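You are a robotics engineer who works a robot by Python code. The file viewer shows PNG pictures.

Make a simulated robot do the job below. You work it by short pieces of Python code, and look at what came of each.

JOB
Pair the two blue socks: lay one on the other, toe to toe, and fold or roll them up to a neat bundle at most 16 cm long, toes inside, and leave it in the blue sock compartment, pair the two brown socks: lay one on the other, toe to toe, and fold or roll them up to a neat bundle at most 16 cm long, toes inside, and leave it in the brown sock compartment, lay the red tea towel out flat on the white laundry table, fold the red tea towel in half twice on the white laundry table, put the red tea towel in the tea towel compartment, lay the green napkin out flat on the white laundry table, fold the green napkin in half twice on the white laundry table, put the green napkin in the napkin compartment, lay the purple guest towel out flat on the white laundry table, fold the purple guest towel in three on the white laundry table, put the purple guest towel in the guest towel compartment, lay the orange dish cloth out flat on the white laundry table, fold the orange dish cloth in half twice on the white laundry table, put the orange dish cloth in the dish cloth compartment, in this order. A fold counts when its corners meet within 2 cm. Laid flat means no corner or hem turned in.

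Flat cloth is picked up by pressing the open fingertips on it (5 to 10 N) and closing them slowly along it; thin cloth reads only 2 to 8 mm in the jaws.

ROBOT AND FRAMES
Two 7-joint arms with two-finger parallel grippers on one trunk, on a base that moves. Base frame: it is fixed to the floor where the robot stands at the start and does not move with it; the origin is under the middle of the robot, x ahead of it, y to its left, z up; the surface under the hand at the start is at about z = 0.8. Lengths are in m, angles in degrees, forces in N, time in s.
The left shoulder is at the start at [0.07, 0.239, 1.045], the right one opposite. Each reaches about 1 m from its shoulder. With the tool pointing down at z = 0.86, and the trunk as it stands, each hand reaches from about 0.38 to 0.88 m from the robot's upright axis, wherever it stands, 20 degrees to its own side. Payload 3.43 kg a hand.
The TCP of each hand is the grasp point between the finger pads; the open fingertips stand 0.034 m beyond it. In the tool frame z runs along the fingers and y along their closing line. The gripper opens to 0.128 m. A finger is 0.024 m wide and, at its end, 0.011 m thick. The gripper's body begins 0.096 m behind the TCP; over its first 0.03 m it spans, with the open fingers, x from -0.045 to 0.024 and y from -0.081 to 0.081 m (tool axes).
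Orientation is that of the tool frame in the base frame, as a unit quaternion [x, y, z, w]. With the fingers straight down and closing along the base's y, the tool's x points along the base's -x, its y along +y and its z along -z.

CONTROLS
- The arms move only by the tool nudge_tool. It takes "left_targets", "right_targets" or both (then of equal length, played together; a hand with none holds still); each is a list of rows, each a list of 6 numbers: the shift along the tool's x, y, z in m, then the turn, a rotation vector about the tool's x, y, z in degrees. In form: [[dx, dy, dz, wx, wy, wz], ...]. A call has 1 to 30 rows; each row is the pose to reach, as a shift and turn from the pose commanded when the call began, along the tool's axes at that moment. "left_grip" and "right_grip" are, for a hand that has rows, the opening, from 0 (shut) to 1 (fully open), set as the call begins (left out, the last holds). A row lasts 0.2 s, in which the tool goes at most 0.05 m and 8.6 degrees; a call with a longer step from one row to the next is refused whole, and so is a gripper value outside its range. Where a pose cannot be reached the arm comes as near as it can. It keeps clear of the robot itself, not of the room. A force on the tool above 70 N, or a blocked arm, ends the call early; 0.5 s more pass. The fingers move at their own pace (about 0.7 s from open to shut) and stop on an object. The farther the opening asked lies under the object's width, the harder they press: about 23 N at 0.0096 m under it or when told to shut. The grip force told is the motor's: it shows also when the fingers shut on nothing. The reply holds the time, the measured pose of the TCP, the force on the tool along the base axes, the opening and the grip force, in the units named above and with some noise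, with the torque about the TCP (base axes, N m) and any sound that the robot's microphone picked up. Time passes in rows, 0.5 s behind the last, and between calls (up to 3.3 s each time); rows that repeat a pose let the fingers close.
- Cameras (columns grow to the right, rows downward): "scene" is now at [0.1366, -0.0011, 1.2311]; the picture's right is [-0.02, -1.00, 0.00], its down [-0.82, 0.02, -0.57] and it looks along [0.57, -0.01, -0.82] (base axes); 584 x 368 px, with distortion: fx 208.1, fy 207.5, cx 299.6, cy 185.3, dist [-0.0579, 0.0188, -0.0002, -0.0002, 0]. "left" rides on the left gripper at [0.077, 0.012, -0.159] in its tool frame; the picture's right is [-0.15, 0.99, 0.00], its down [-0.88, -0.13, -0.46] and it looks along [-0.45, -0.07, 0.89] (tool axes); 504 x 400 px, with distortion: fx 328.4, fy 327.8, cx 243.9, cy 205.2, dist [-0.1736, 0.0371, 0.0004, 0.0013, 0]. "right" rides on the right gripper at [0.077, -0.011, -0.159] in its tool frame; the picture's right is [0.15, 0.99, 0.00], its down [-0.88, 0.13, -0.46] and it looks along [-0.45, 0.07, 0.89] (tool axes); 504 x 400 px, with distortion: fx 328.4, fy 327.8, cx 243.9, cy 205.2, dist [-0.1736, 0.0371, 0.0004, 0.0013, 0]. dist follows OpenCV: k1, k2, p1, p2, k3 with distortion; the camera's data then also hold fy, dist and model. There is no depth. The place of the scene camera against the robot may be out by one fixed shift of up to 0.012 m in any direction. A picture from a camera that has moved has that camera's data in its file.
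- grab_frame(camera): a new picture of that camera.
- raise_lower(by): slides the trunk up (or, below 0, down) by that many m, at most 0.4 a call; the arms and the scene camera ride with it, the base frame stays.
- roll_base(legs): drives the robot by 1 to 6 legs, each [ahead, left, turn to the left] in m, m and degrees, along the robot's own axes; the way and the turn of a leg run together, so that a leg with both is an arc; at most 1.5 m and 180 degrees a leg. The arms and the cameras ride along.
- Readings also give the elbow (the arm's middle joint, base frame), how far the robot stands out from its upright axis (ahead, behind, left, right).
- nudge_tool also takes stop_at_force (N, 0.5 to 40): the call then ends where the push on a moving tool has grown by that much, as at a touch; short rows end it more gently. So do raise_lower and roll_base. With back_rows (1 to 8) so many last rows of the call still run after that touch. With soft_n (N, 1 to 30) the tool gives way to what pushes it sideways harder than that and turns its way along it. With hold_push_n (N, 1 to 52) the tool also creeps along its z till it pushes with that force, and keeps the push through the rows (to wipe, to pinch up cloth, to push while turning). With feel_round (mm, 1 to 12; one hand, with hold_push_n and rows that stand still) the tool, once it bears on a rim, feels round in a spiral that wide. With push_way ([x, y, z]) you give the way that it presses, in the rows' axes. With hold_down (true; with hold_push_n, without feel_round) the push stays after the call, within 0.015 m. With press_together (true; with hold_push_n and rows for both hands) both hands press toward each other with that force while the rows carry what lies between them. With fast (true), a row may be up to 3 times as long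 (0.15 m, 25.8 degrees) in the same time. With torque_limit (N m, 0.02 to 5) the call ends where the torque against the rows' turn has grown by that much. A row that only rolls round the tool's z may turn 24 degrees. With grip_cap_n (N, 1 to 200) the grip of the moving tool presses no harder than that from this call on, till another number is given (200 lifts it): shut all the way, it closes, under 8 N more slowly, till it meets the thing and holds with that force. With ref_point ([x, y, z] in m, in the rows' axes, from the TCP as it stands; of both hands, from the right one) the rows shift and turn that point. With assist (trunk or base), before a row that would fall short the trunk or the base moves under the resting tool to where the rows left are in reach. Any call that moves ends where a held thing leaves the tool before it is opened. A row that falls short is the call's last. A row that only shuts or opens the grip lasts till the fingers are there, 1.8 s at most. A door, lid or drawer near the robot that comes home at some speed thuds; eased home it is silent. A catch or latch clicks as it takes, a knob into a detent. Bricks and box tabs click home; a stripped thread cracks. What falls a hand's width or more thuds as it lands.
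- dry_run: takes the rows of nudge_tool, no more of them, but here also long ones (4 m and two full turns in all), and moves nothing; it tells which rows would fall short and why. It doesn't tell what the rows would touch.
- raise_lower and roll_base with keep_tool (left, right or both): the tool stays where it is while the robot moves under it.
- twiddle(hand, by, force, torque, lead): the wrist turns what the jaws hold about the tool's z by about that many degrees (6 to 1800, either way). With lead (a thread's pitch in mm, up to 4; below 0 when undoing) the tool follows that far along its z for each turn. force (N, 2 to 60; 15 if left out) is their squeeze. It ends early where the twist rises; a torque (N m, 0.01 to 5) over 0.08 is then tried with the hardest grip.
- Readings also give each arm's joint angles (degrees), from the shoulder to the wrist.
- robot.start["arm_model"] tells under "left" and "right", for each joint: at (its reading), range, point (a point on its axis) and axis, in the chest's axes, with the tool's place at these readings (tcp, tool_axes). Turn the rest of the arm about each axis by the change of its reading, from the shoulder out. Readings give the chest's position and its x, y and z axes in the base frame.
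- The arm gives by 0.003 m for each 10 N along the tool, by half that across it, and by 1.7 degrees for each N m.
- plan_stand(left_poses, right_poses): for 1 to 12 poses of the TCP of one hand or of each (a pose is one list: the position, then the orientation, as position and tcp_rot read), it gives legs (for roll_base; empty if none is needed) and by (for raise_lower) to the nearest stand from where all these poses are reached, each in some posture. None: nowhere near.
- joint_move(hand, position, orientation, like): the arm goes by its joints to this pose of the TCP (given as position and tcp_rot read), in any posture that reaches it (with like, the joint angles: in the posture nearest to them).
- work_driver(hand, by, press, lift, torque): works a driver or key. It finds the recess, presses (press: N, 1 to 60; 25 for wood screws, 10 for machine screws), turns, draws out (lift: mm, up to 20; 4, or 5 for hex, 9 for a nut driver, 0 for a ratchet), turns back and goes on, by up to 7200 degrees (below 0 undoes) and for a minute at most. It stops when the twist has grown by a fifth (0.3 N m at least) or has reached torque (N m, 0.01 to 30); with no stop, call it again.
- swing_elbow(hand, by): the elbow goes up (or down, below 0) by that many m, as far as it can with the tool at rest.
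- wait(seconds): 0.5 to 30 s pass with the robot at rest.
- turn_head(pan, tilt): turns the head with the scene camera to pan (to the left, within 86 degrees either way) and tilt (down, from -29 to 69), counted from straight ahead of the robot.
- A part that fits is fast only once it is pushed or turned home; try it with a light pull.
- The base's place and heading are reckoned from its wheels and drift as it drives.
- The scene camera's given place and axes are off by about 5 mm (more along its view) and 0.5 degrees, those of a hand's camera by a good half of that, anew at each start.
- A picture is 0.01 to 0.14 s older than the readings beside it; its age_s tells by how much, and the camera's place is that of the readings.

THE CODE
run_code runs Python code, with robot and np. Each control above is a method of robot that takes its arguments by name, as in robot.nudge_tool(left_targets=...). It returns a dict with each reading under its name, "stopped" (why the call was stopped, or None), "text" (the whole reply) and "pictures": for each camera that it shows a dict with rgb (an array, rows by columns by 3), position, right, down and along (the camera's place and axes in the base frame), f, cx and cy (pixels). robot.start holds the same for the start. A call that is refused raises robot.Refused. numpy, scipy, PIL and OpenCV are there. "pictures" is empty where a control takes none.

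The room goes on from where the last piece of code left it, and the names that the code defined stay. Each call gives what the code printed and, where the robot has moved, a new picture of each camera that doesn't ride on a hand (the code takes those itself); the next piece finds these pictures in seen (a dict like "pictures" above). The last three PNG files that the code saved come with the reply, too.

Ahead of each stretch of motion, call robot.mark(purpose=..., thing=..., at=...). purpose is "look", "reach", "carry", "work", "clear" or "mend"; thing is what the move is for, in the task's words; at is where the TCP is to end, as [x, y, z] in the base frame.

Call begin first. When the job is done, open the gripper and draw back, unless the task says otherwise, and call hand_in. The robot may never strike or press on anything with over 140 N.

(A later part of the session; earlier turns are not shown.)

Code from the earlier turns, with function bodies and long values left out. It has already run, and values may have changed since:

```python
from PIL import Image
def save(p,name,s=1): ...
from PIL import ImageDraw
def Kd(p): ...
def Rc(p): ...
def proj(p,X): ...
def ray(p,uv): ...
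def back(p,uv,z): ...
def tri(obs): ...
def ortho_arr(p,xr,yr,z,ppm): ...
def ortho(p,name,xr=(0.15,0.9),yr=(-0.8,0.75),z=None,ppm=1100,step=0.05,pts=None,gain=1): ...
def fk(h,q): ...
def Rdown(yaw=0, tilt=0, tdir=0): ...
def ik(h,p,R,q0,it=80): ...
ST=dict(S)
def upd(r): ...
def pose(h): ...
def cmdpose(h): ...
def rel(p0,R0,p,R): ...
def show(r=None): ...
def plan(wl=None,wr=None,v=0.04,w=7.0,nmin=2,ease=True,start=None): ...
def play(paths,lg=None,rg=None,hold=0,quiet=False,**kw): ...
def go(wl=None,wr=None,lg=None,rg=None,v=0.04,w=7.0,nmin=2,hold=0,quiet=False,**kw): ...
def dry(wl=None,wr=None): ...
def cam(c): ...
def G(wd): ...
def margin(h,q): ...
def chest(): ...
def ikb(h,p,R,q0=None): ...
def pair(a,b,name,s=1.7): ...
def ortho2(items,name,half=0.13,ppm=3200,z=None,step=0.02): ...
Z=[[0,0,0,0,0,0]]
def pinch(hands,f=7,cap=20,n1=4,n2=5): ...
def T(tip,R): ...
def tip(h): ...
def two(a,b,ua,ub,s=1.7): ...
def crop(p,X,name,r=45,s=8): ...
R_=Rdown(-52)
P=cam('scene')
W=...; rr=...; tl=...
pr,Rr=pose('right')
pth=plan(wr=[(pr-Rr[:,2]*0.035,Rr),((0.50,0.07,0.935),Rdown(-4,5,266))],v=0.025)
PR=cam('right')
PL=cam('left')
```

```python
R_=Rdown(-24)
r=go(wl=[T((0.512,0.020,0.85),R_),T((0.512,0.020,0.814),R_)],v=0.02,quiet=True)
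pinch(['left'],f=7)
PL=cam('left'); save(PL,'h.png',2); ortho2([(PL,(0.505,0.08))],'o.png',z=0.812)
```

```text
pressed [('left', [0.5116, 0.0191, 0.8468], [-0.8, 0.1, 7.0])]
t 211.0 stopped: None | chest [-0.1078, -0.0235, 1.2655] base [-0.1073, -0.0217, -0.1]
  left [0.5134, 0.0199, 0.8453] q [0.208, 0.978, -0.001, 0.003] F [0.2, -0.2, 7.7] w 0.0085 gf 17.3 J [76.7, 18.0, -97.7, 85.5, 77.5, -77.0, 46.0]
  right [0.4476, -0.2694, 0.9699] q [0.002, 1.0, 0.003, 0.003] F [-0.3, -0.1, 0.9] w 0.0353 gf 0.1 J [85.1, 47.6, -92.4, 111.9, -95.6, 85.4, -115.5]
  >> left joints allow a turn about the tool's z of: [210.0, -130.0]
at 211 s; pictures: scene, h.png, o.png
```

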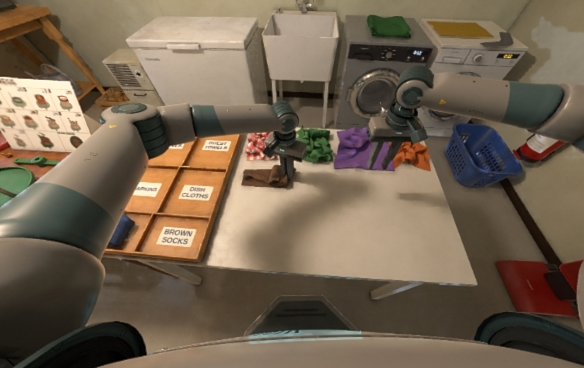

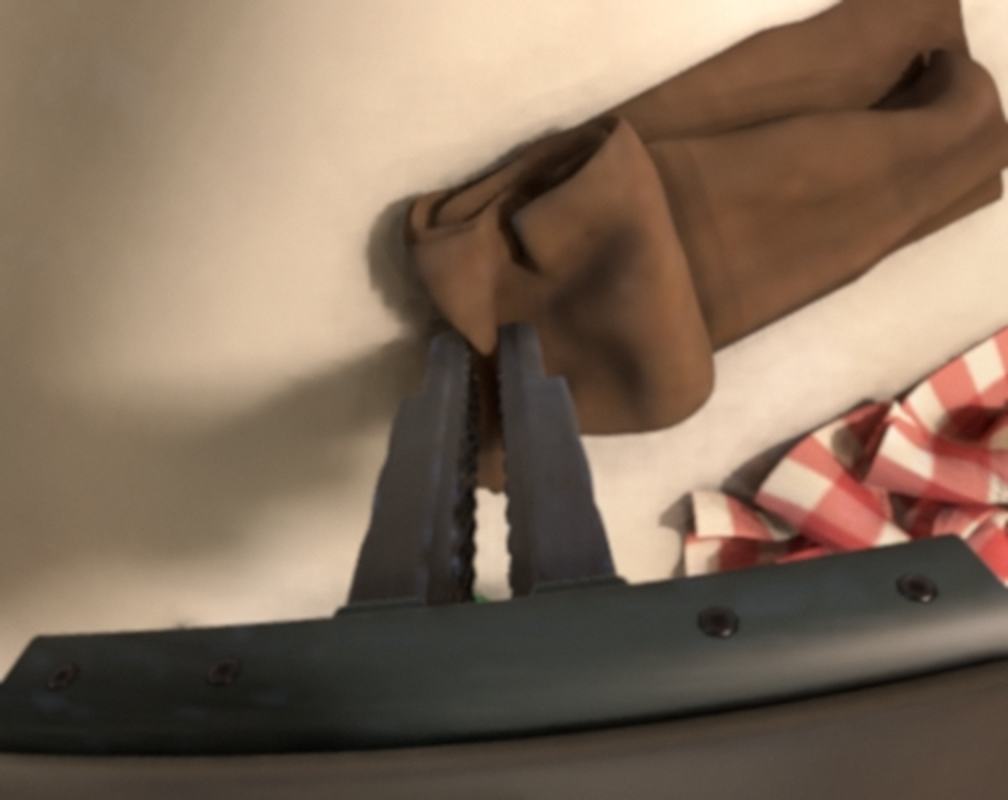

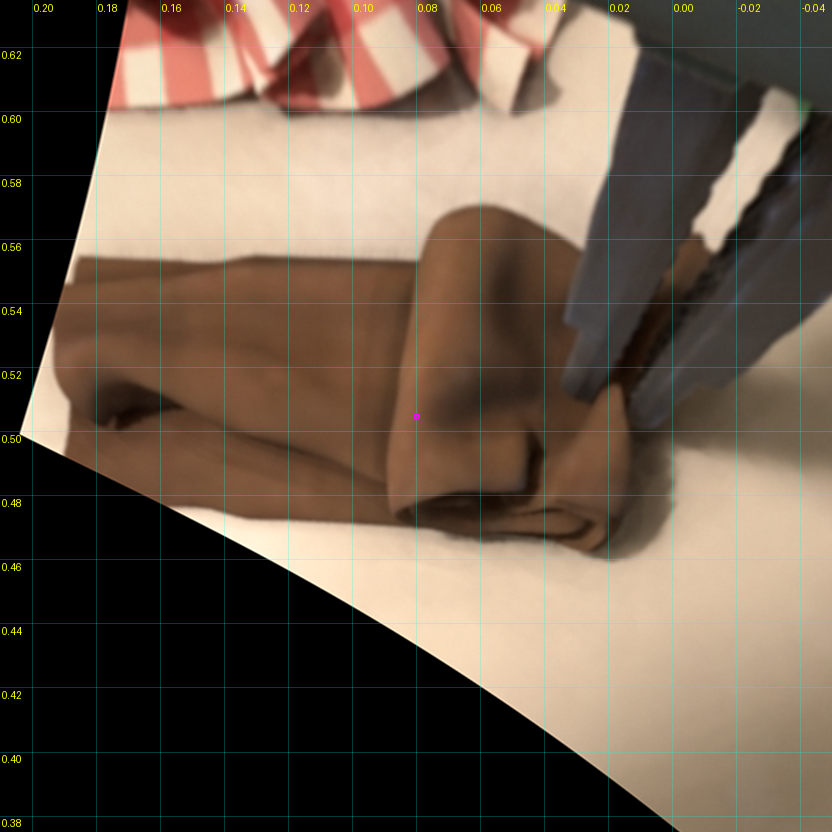

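```python
robot.mark(purpose='work',thing='roll the brown bundle onto its cuffs',at=[0.516,0.18,0.857])
W=[T((0.514,0.03,0.843),Rdown(-20,3,268)),T((0.515,0.06,0.876),Rdown(-12,10,268)),T((0.515,0.10,0.882),Rdown(-3,19,268)),T((0.516,0.135,0.866),Rdown(3,28,270)),T((0.516,0.158,0.842),Rdown(8,36,272)),T((0.516,0.166,0.828),Rdown(10,38,272))]
rr=dry(wl=W)
r=go(wl=W,v=0.017)
PL=cam('left'); save(PL,'h.png',2); P=cam('scene'); crop(P,(0.51,0.13,0.83),'a.png',35,12)
```

```text
every row is in reach
t 215.1 stopped: None | chest [-0.1064, -0.0215, 1.2646] base [-0.1073, -0.0217, -0.1]
  left [0.514, 0.1878, 0.8558] q [-0.08, 0.942, -0.325, -0.019] F [-1.2, 0.1, 0.2] w 0.0072 gf 18.2 J [60.3, 48.5, -77.7, 87.6, 104.7, -56.8, 35.5]
  right [0.4487, -0.2678, 0.9717] q [0.002, 1.0, 0.002, 0.003] F [-0.9, 1.4, 1.1] w 0.0353 gf 0.0 J [85.2, 47.6, -92.4, 111.9, -95.6, 85.4, -115.5]
  >> left joints allow a turn about the tool's z of: [210.0, -140.0]
at 215 s; pictures: scene, h.png, a.png
```

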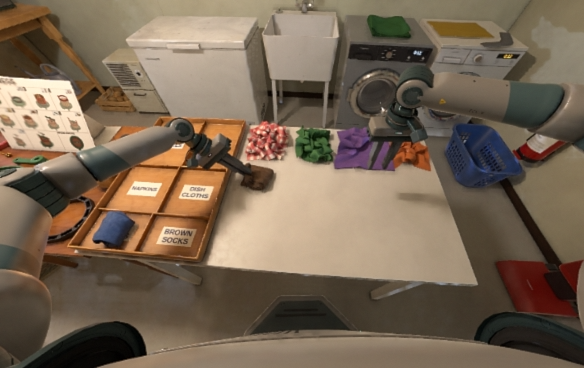

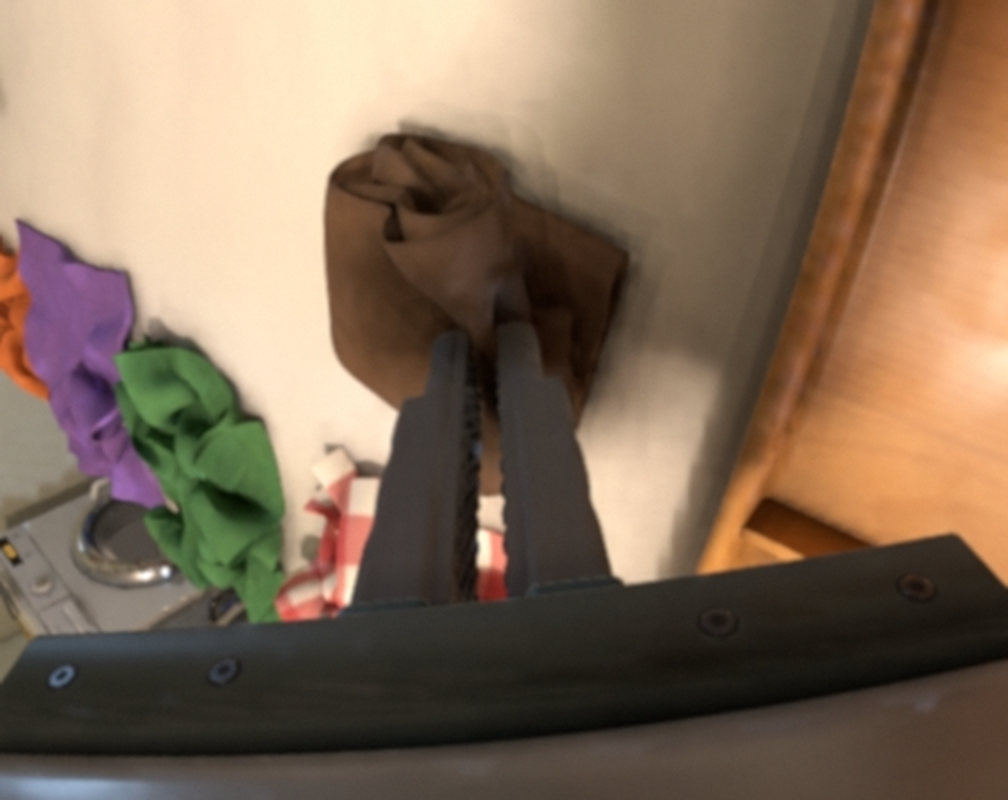

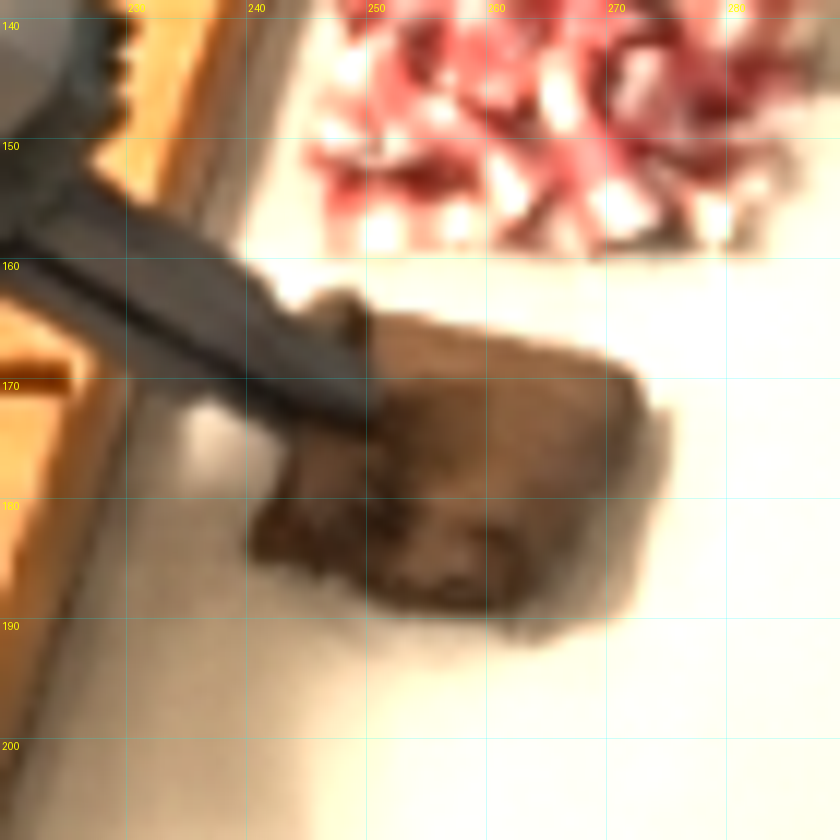

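```python
r=go(wl=[T((0.516,0.174,0.823),Rdown(10,38,272))],v=0.01,quiet=True)
robot.mark(purpose='clear',thing='brown sock bundle',at=[0.51,0.14,0.93])
p,R=pose('left')
pth=plan(wl=[(p-R[:,2]*0.04,R),((0.512,0.165,0.93),Rdown(0))],v=0.022)
pth['left']=[(p+[0,0,0.003],R)]*2+pth['left']
r=play(pth,lg=G(0.035))
PL=cam('left'); save(PL,'h.png',2); ortho2([(PL,(0.51,0.14))],'o.png',z=0.818)
```

```text
t 218.6 stopped: None | chest [-0.1063, -0.0219, 1.2639] base [-0.1073, -0.0217, -0.1]
  left [0.5122, 0.1643, 0.9293] q [-0.004, 1.0, 0.006, 0.001] F [0.1, -0.3, 0.3] w 0.0353 gf 0.0 J [81.5, 36.2, -92.1, 97.4, 81.7, -84.1, 62.6]
  right [0.449, -0.2678, 0.9693] q [0.002, 1.0, 0.002, 0.003] F [0.2, -0.4, 0.0] w 0.0353 gf 0.0 J [85.2, 47.6, -92.4, 112.0, -95.6, 85.5, -115.4]
  >> left joints allow a turn about the tool's z of: [230.0, -110.0]
at 219 s; pictures: scene, h.png, o.png
```

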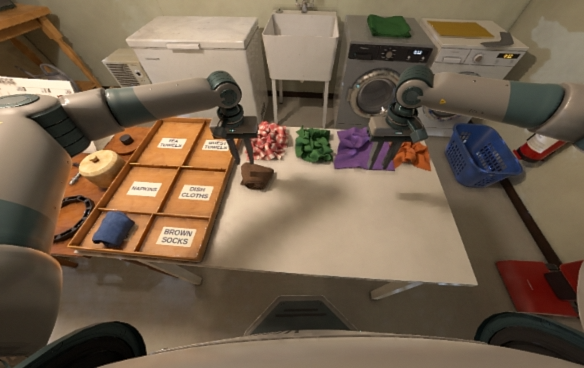

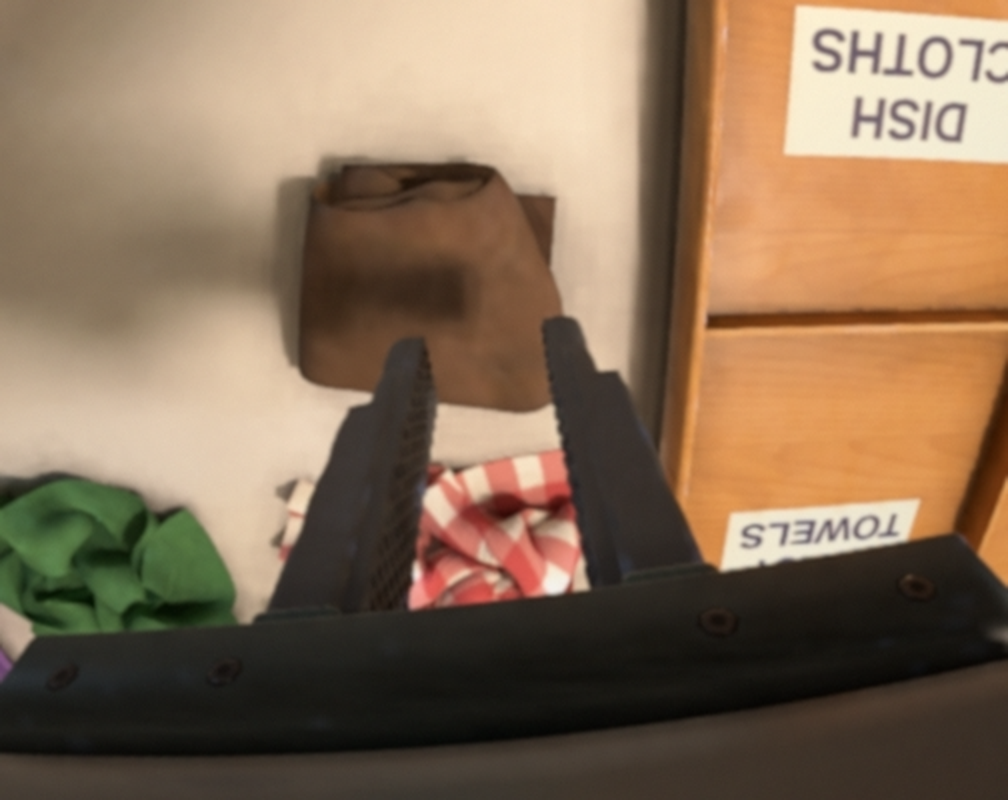

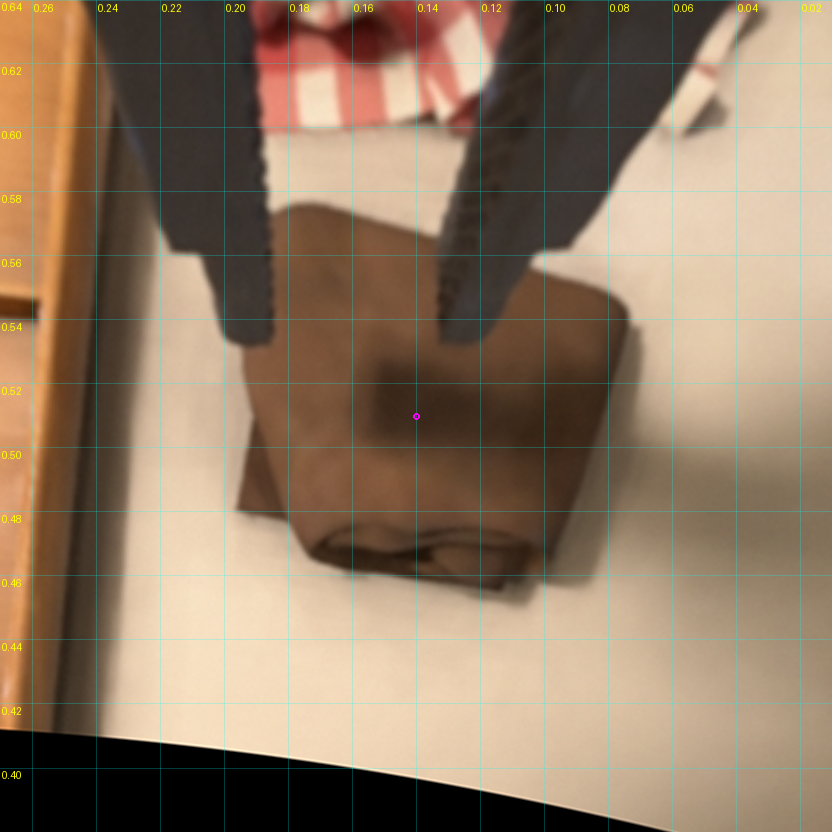

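```python
robot.mark(purpose='reach',thing='brown sock bundle',at=[0.513,0.138,0.835])
R_=Rdown(-8)
r=go(wl=[T((0.513,0.138,0.875),R_),T((0.513,0.138,0.803),R_)],lg=G(0.126),v=0.02,quiet=True)
r=upd(robot.nudge_tool(left_targets=Z*3,hold_push_n=4)); print(ST['left_position'],ST['left_contact_force'])
r=upd(robot.nudge_tool(left_targets=Z*5,hold_push_n=4,left_grip=G(0.026))); show(r)
PL0=cam('left')
robot.mark(purpose='carry',thing='brown sock bundle to the brown sock compartment',at=[0.28,0.385,0.845])
r=go(wl=[T((0.513,0.138,0.83),R_),T((0.50,0.145,0.89),R_)],v=0.02)
PL=cam('left'); pair(PL0,PL,'h.png'); P=cam('scene'); crop(P,tip('left'),'a.png',35,12)
```

```text
[0.5118, 0.1367, 0.8335] [-0.6, 0.2, 2.5]
t 225.2 stopped: None | chest [-0.106, -0.0229, 1.2636] base [-0.1073, -0.0217, -0.1]
  left [0.5118, 0.137, 0.8332] q [0.072, 0.997, -0.001, 0.0] F [0.0, 1.4, 4.1] w 0.0286 gf 5.8 J [73.9, 31.5, -94.9, 91.0, 75.6, -77.0, 53.9]
  right [0.4488, -0.2681, 0.9695] q [0.002, 1.0, 0.003, 0.003] F [-0.1, 1.0, 1.0] w 0.0353 gf 0.0 J [85.2, 47.7, -92.4, 111.9, -95.6, 85.4, -115.6]
  >> left joints allow a turn about the tool's z of: [220.0, -120.0]
t 227.3 stopped: None | chest [-0.1055, -0.0219, 1.2653] base [-0.1073, -0.0217, -0.1]
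  left [0.4999, 0.146, 0.9244] q [0.072, 0.997, -0.002, 0.0] F [0.5, 0.0, 0.3] w 0.0279 gf 4.0 J [80.3, 35.2, -91.7, 99.1, 80.9, -83.7, 56.5]
  right [0.4491, -0.2681, 0.9693] q [0.002, 1.0, 0.002, 0.003] F [0.3, 0.5, 0.3] w 0.0353 gf 0.0 J [85.0, 47.7, -92.5, 111.9, -95.8, 85.3, -115.5]
  >> left joints allow a turn about the tool's z of: [230.0, -120.0]
at 227 s; pictures: scene, h.png, a.png
```

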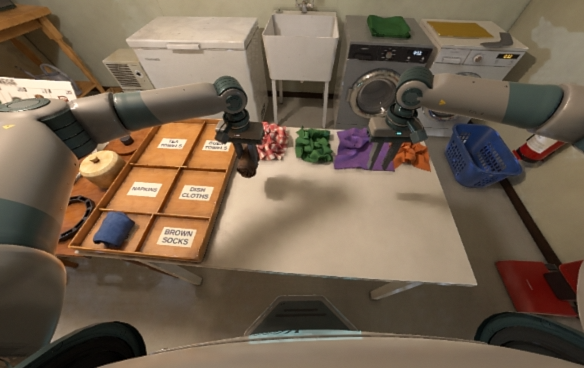

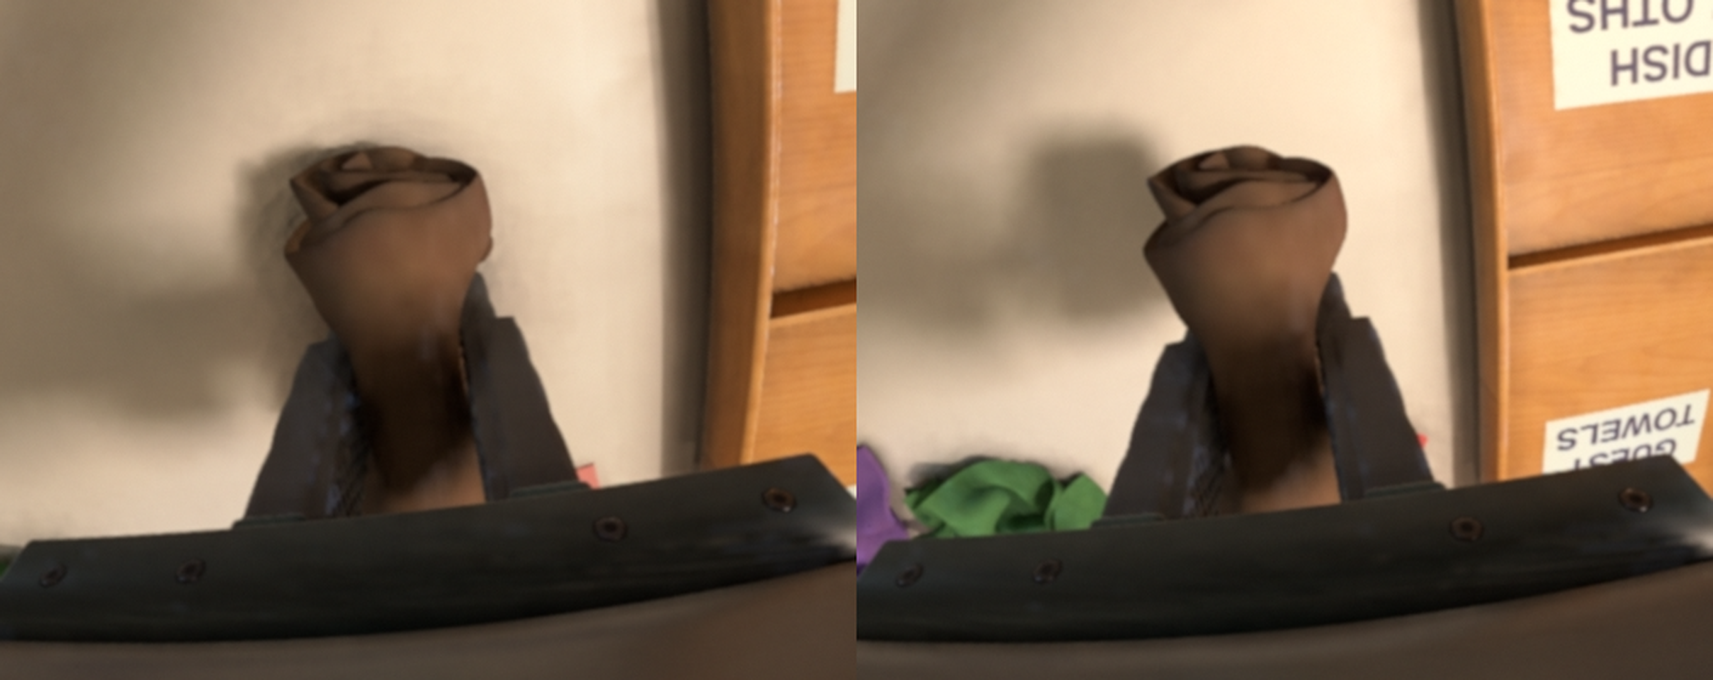

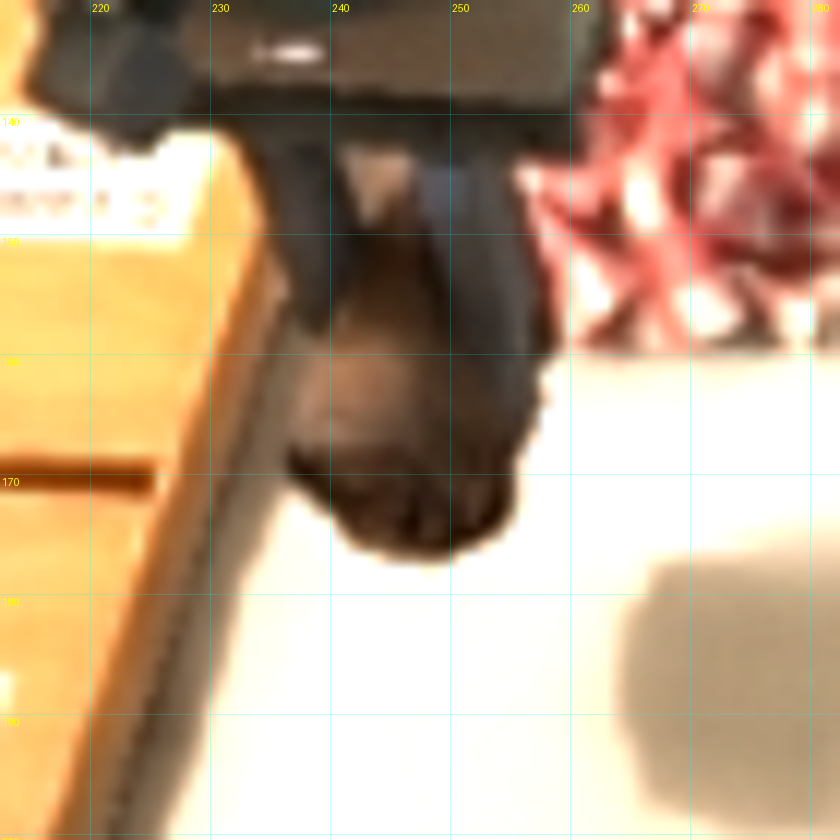

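```python
R_=Rdown(-5)
r=go(wl=[T((0.40,0.26,0.905),Rdown(-6)),T((0.281,0.376,0.89),R_)],v=0.04,quiet=True)
PL=cam('left'); save(PL,'h.png',2); ortho2([(PL,(0.281,0.376))],'o.png',z=0.808,half=0.16,ppm=2600)
```

```text
at 230 s; pictures: scene, h.png, o.png
```

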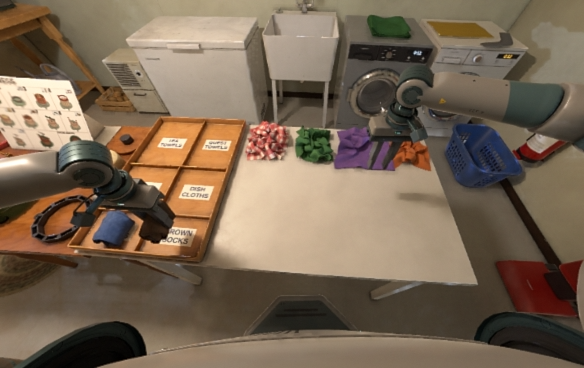

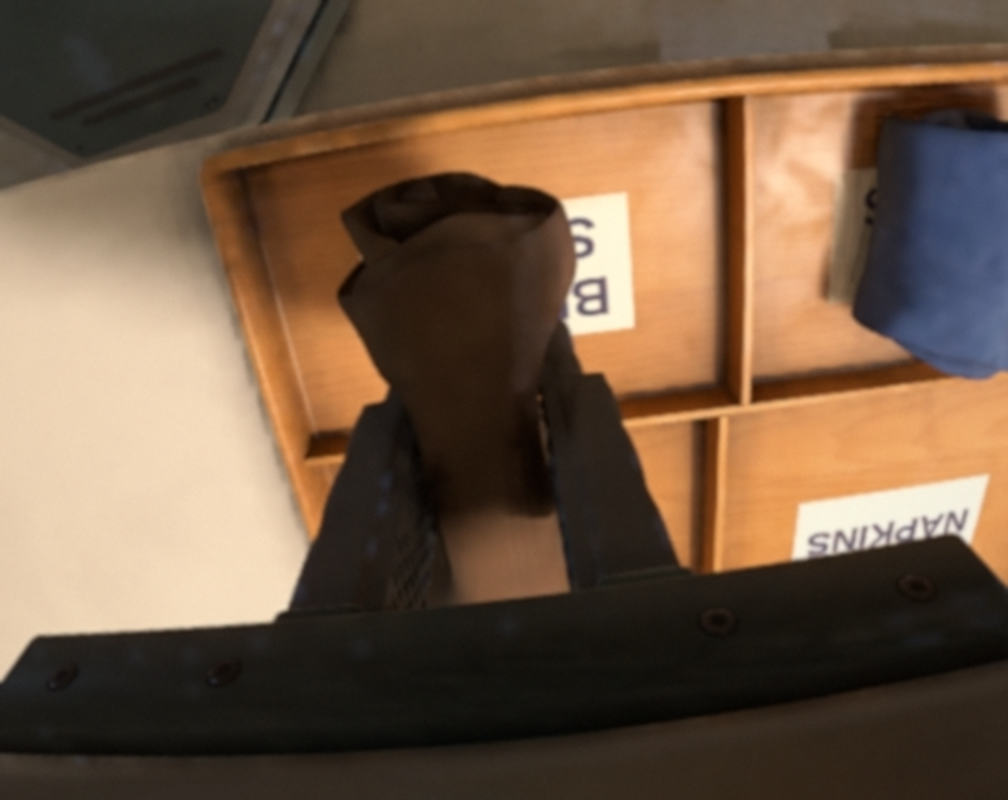

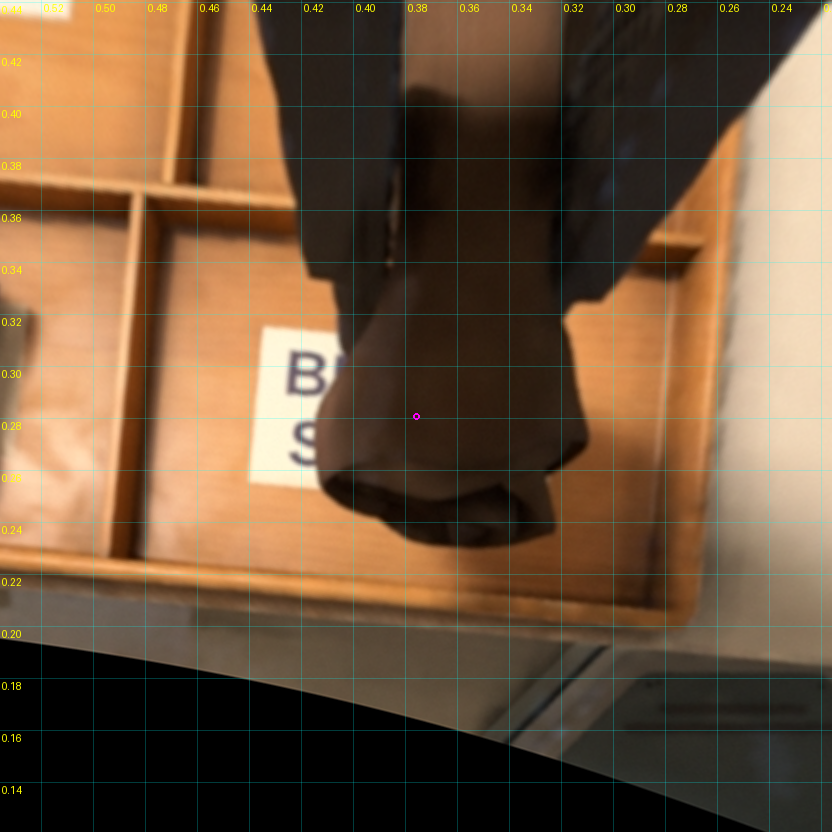

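```python
r=go(wl=[T((0.281,0.380,0.83),R_)],v=0.025,quiet=True)
r=go(wl=[T((0.281,0.379,0.810),R_)],v=0.008,stop_at_force=3)
robot.mark(purpose='clear',thing='brown sock bundle',at=[0.29,0.375,0.94])
p,R=cmdpose('left')
pth=plan(wl=[(p+[0,0,0.05],R),((0.29,0.375,0.94),R)],v=0.025); pth['left']=[(p,R)]*3+pth['left']
r=play(pth,lg=G(0.11))
PL=cam('left'); save(PL,'h.png',2); ortho2([(PL,(0.29,0.40))],'o.png',z=0.825,half=0.16,ppm=2600)
```

```text
t 232.5 stopped: None | chest [-0.1069, -0.0207, 1.264] base [-0.1073, -0.0217, -0.1]
  left [0.2821, 0.379, 0.8454] q [0.039, 0.999, 0.0, 0.002] F [0.0, -0.5, 1.0] w 0.0281 gf 4.0 J [67.9, 76.2, -99.0, 128.4, 65.4, -69.8, 52.9]
  right [0.4488, -0.2697, 0.9698] q [0.002, 1.0, 0.002, 0.003] F [0.0, -0.8, -0.8] w 0.0353 gf 0.1 J [85.1, 47.6, -92.4, 111.7, -95.6, 85.3, -115.7]
  >> left joints allow a turn about the tool's z of: [230.0, -120.0]
t 235.5 stopped: None | chest [-0.1069, -0.0207, 1.264] base [-0.1073, -0.0217, -0.1]
  left [0.2897, 0.3742, 0.939] q [0.043, 0.999, 0.001, 0.002] F [-0.3, -0.7, -0.3] w 0.1101 gf 0.0 J [75.9, 78.8, -91.2, 133.6, 77.1, -81.0, 51.2]
  right [0.4488, -0.2696, 0.9697] q [0.002, 1.0, 0.002, 0.003] F [0.0, -0.8, -1.4] w 0.0353 gf 0.1 J [85.1, 47.6, -92.4, 111.7, -95.6, 85.4, -115.7]
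  >> left joints allow a turn about the tool's z of: [220.0, -120.0]
at 235 s; pictures: scene, h.png, o.png
```

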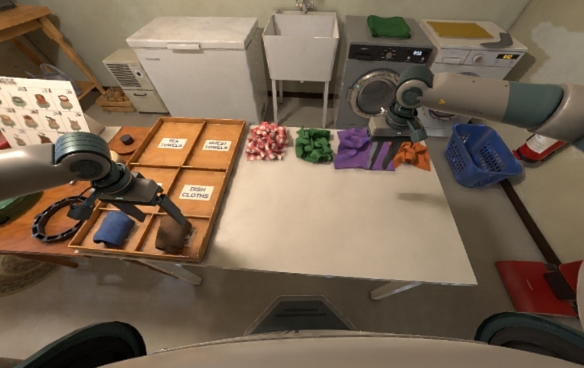

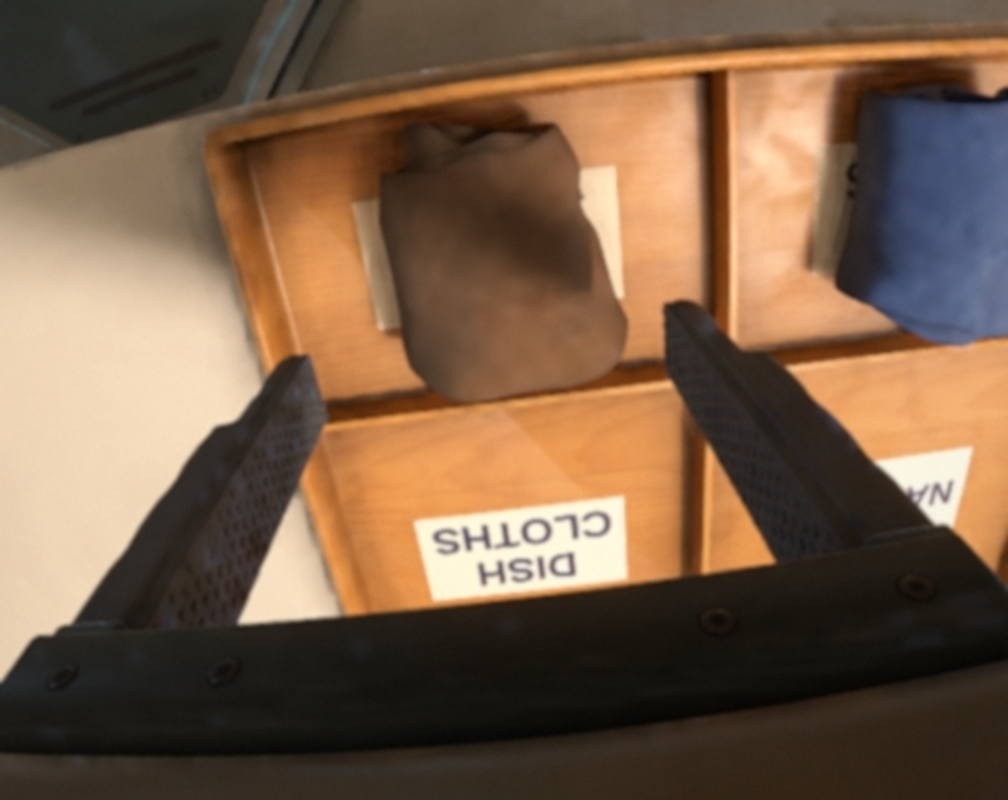

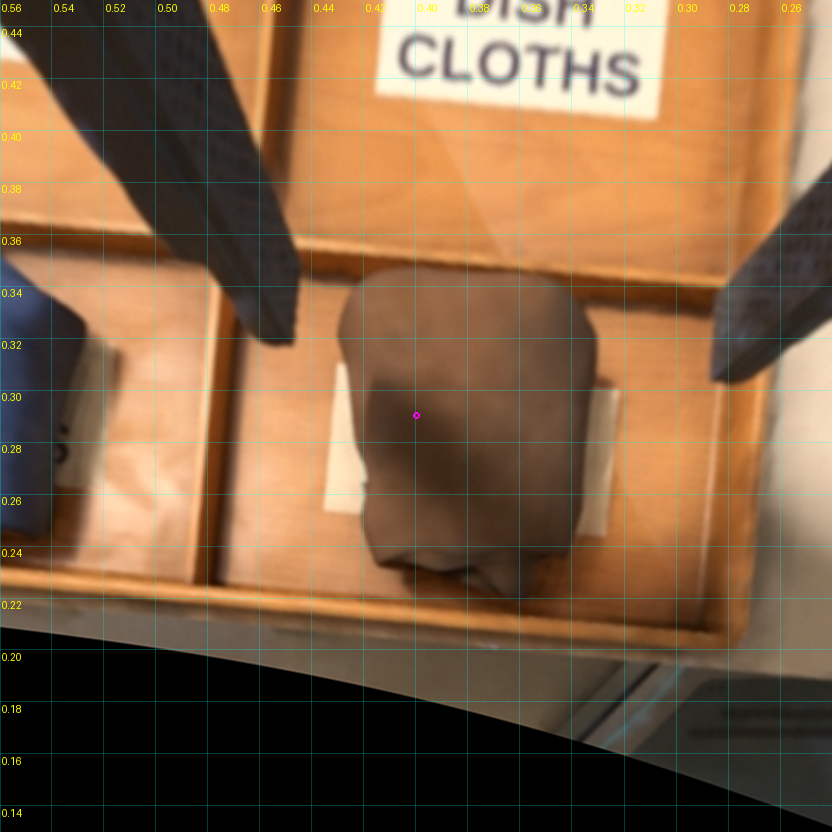

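```python
robot.mark(purpose='reach',thing='red tea towel, near corners',at=[0.615,0.178,0.836])
r=go(wl=[((0.45,0.24,0.96),Rdown(0)),((0.60,0.15,0.95),Rdown(0))],wr=[((0.50,-0.18,0.97),Rdown(0)),((0.58,-0.08,0.97),Rdown(0))],lg=G(0.09),rg=G(0.09),v=0.042)
PL=cam('left'); PR=cam('right'); save(PL['rgb'][::-1,::-1],'h.png',2.4); save(PR['rgb'][::-1,::-1],'h2.png',2.4)
```

```text
t 238.9 stopped: None | chest [-0.1036, -0.0205, 1.2649] base [-0.1073, -0.0217, -0.1]
  left [0.5993, 0.1507, 0.9507] q [0.0, 1.0, 0.001, 0.0] F [-0.4, 0.7, -0.2] w 0.0896 gf 0.1 J [83.1, 27.6, -89.7, 76.9, 84.4, -85.7, 49.8]
  right [0.5792, -0.0793, 0.969] q [0.002, 1.0, 0.001, -0.003] F [0.4, -0.1, -0.2] w 0.0905 gf 0.0 J [85.2, 16.5, -90.7, 75.9, -93.9, 86.8, -120.4]
  >> left joints allow a turn about the tool's z of: [220.0, -120.0] / right joints allow a turn about the tool's z of: [290.0, -50.0]
at 239 s; pictures: scene, h.png, h2.png
```

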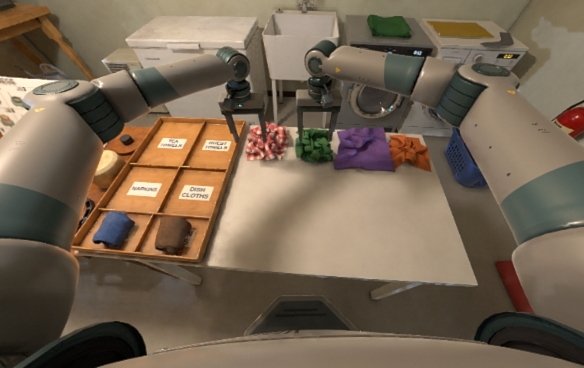

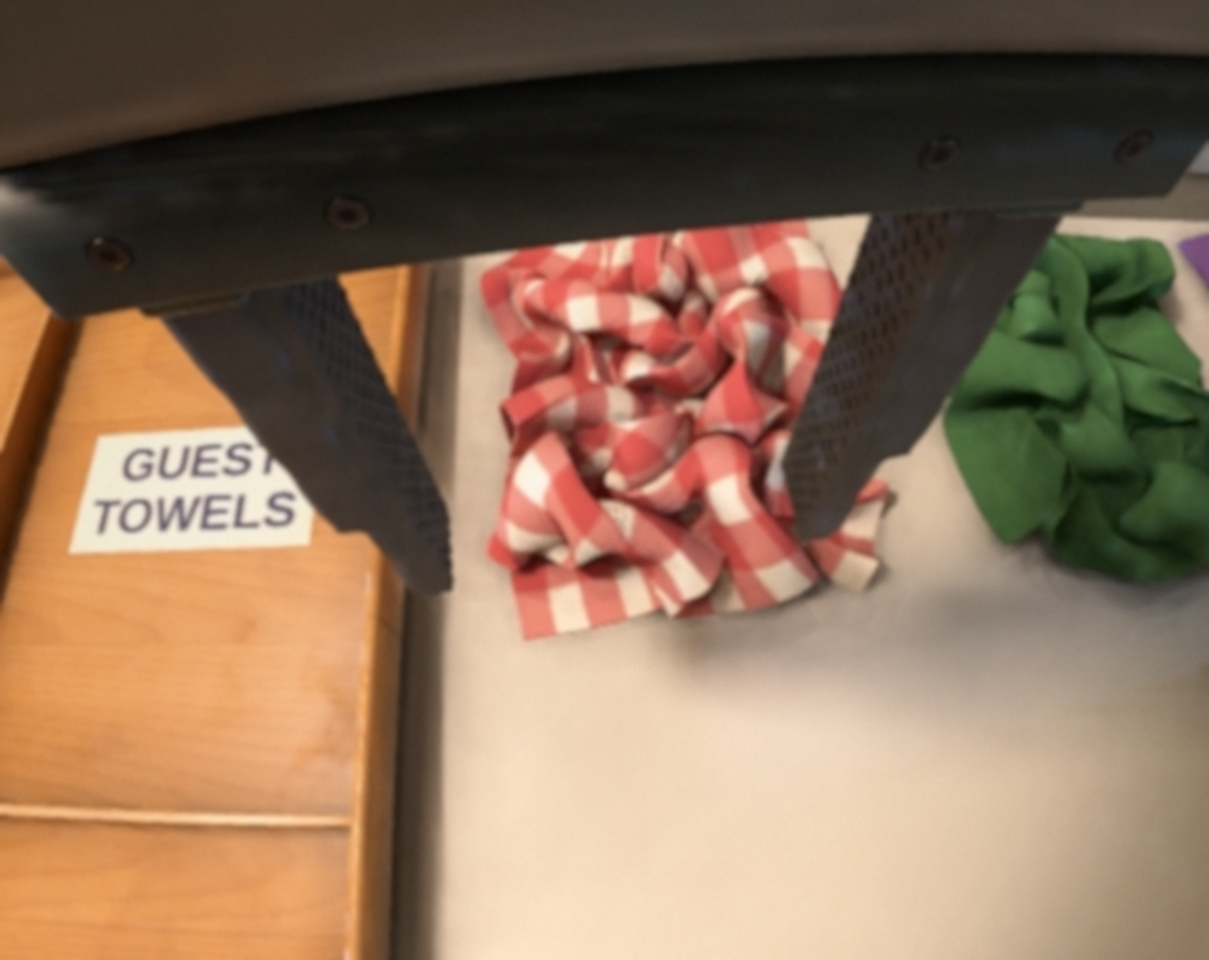

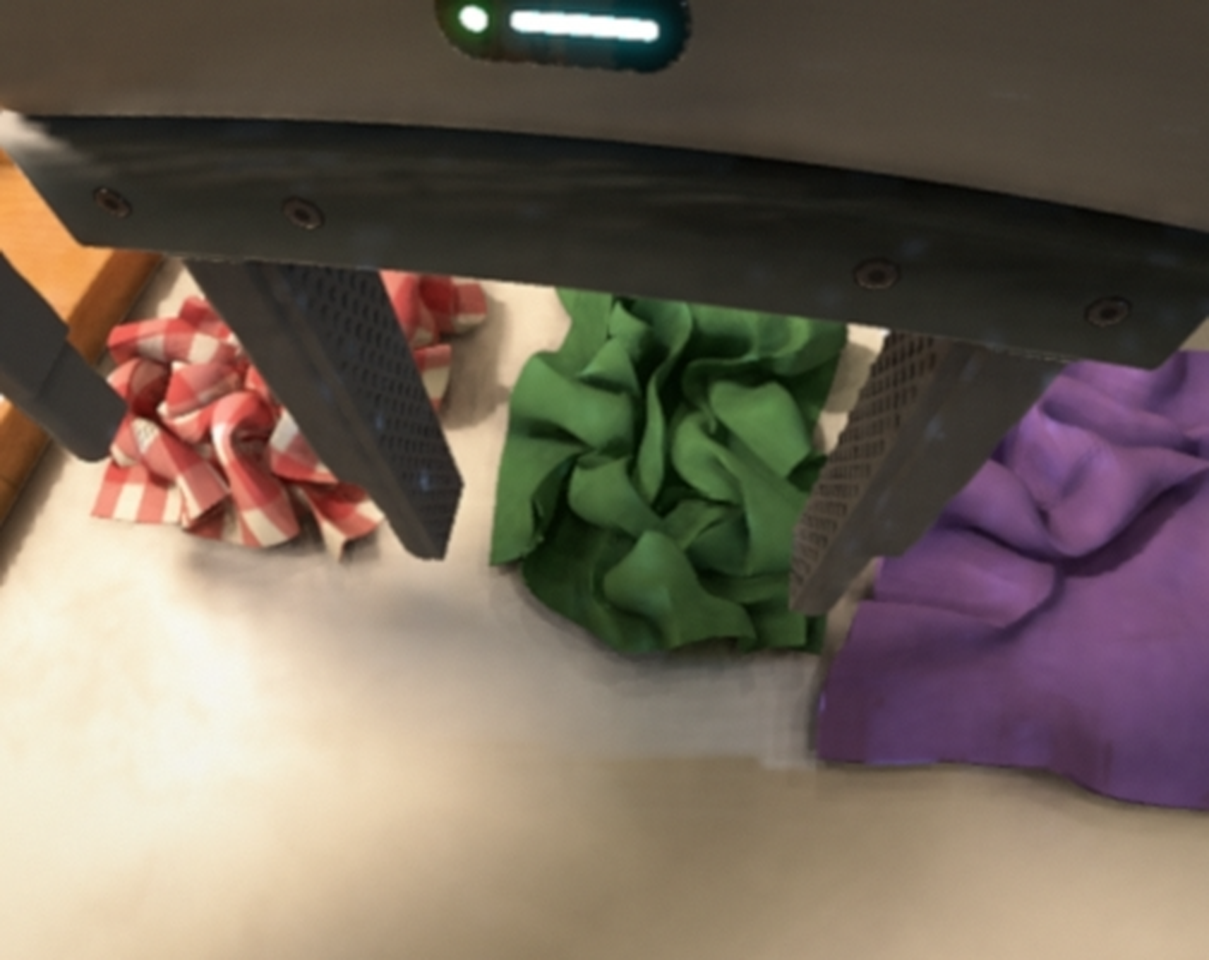

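```python
def crop(p,X,name,r=45,s=8,gain=1.2,flip=False):
    uv=proj(p,X)[0]; u0=int(max(0,uv[0]-r)); v0=int(max(0,uv[1]-r)); a=p['rgb'][v0:v0+2*r,u0:u0+2*r]
    a=np.clip(a.astype(float)*gain,0,255).astype(np.uint8)
    if flip: a=a[::-1,::-1]
    im=Image.fromarray(a).resize((a.shape[1]*s,a.shape[0]*s),Image.BICUBIC); d=ImageDraw.Draw(im,'RGBA')
    st=10 if s>=6 else 20
    for u in range((u0//st+1)*st,u0+a.shape[1],st):
        c=(u-u0+.5)*s; c=im.width-c if flip else c
        d.line([(c,0),(c,im.height)],fill=(0,255,255,50)); d.text((c+2,2),str(u),fill=(255,255,0))
    for v in range((v0//st+1)*st,v0+a.shape[0],st):
        c=(v-v0+.5)*s; c=im.height-c if flip else c
        d.line([(0,c),(im.width,c)],fill=(0,255,255,50)); d.text((2,c+2),str(v),fill=(255,255,0))
    if name: im.save(name)
    return im
def side(ims,name):
    H=max(i.height for i in ims); o=Image.new('RGB',(sum(i.width for i in ims),H)); x=0
    for i in ims: o.paste(i,(x,0)); x+=i.width
    o.save(name)
X=(0.625,0.06,0.815)
side([crop(PL,X,None,45,9,flip=True),crop(PR,X,None,45,9,flip=True)],'a.png')
ortho2([(PL,(0.66,0.11))],'o.png',z=0.802)
```

```text
at 239 s; pictures: a.png, o.png
```

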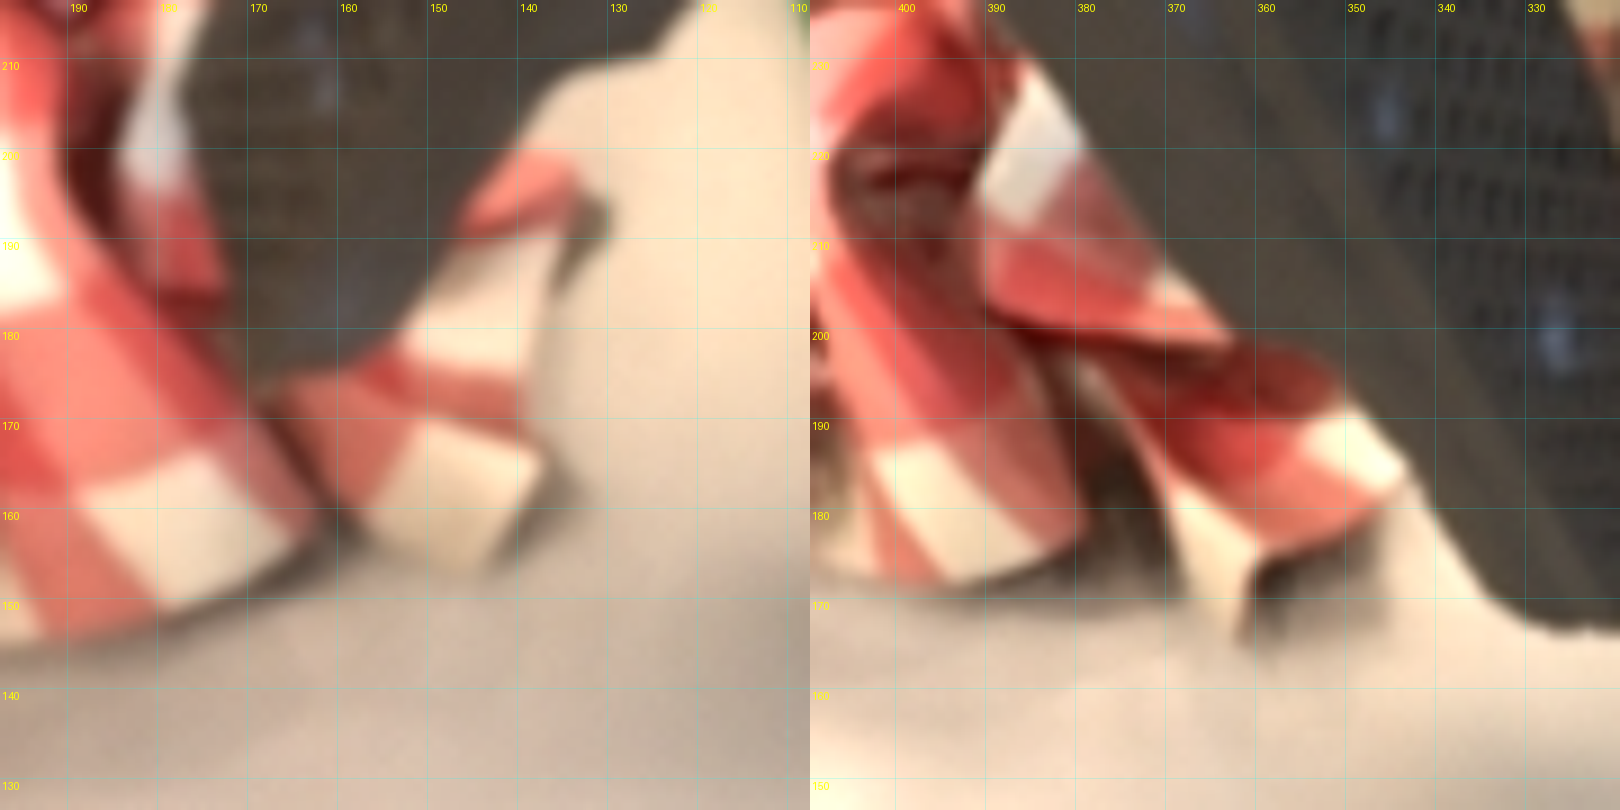

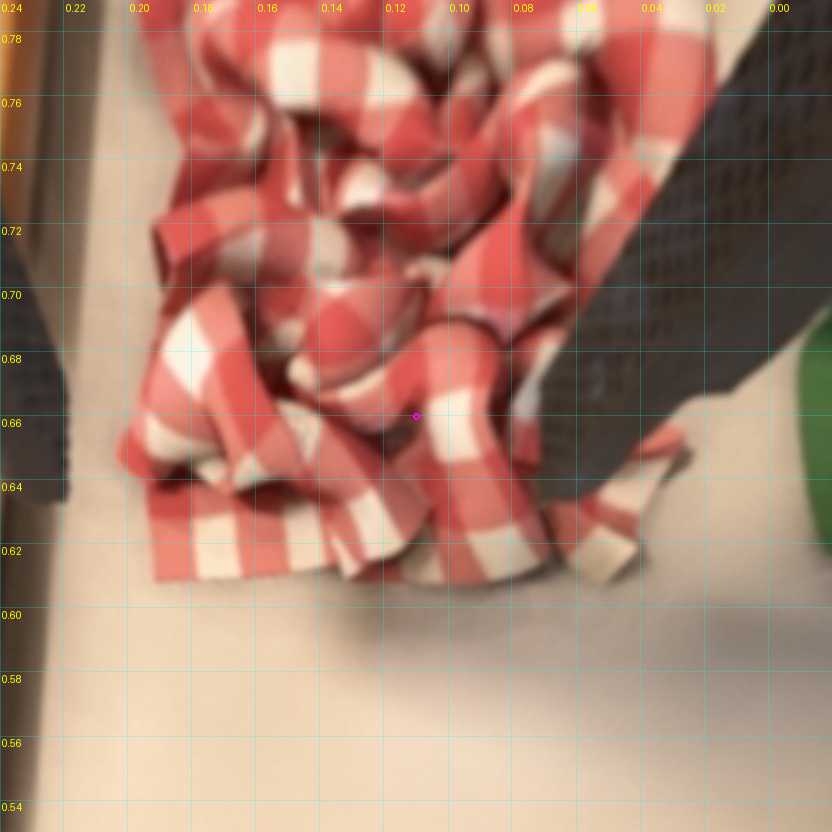

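```python
R_=Rdown(2)
r=go(wl=[T((0.615,0.166,0.86),R_),T((0.618,0.167,0.805),R_)],lg=G(0.03),v=0.025,quiet=True)
PL0=cam('left')
pinch(['left'],f=6)
PL=cam('left'); pair(PL0,PL,'h.png')
```

```text
pressed [('left', [0.6206, 0.1679, 0.8366], [0.2, 1.3, 4.8])]
t 243.9 stopped: None | chest [-0.1065, -0.0224, 1.2644] base [-0.1073, -0.0217, -0.1]
  left [0.6194, 0.1674, 0.8375] q [-0.019, 1.0, -0.004, 0.002] F [1.1, -1.4, 6.3] w 0.0037 gf 23.2 J [74.6, 24.5, -91.3, 64.9, 80.4, -76.5, 44.1]
  right [0.5789, -0.0797, 0.9691] q [0.002, 1.0, 0.001, -0.003] F [0.3, 0.9, -0.4] w 0.0905 gf 0.0 J [85.2, 16.4, -90.7, 75.9, -93.9, 86.8, -120.5]
  >> left joints allow a turn about the tool's z of: [210.0, -130.0]
at 244 s; pictures: scene, h.png
```

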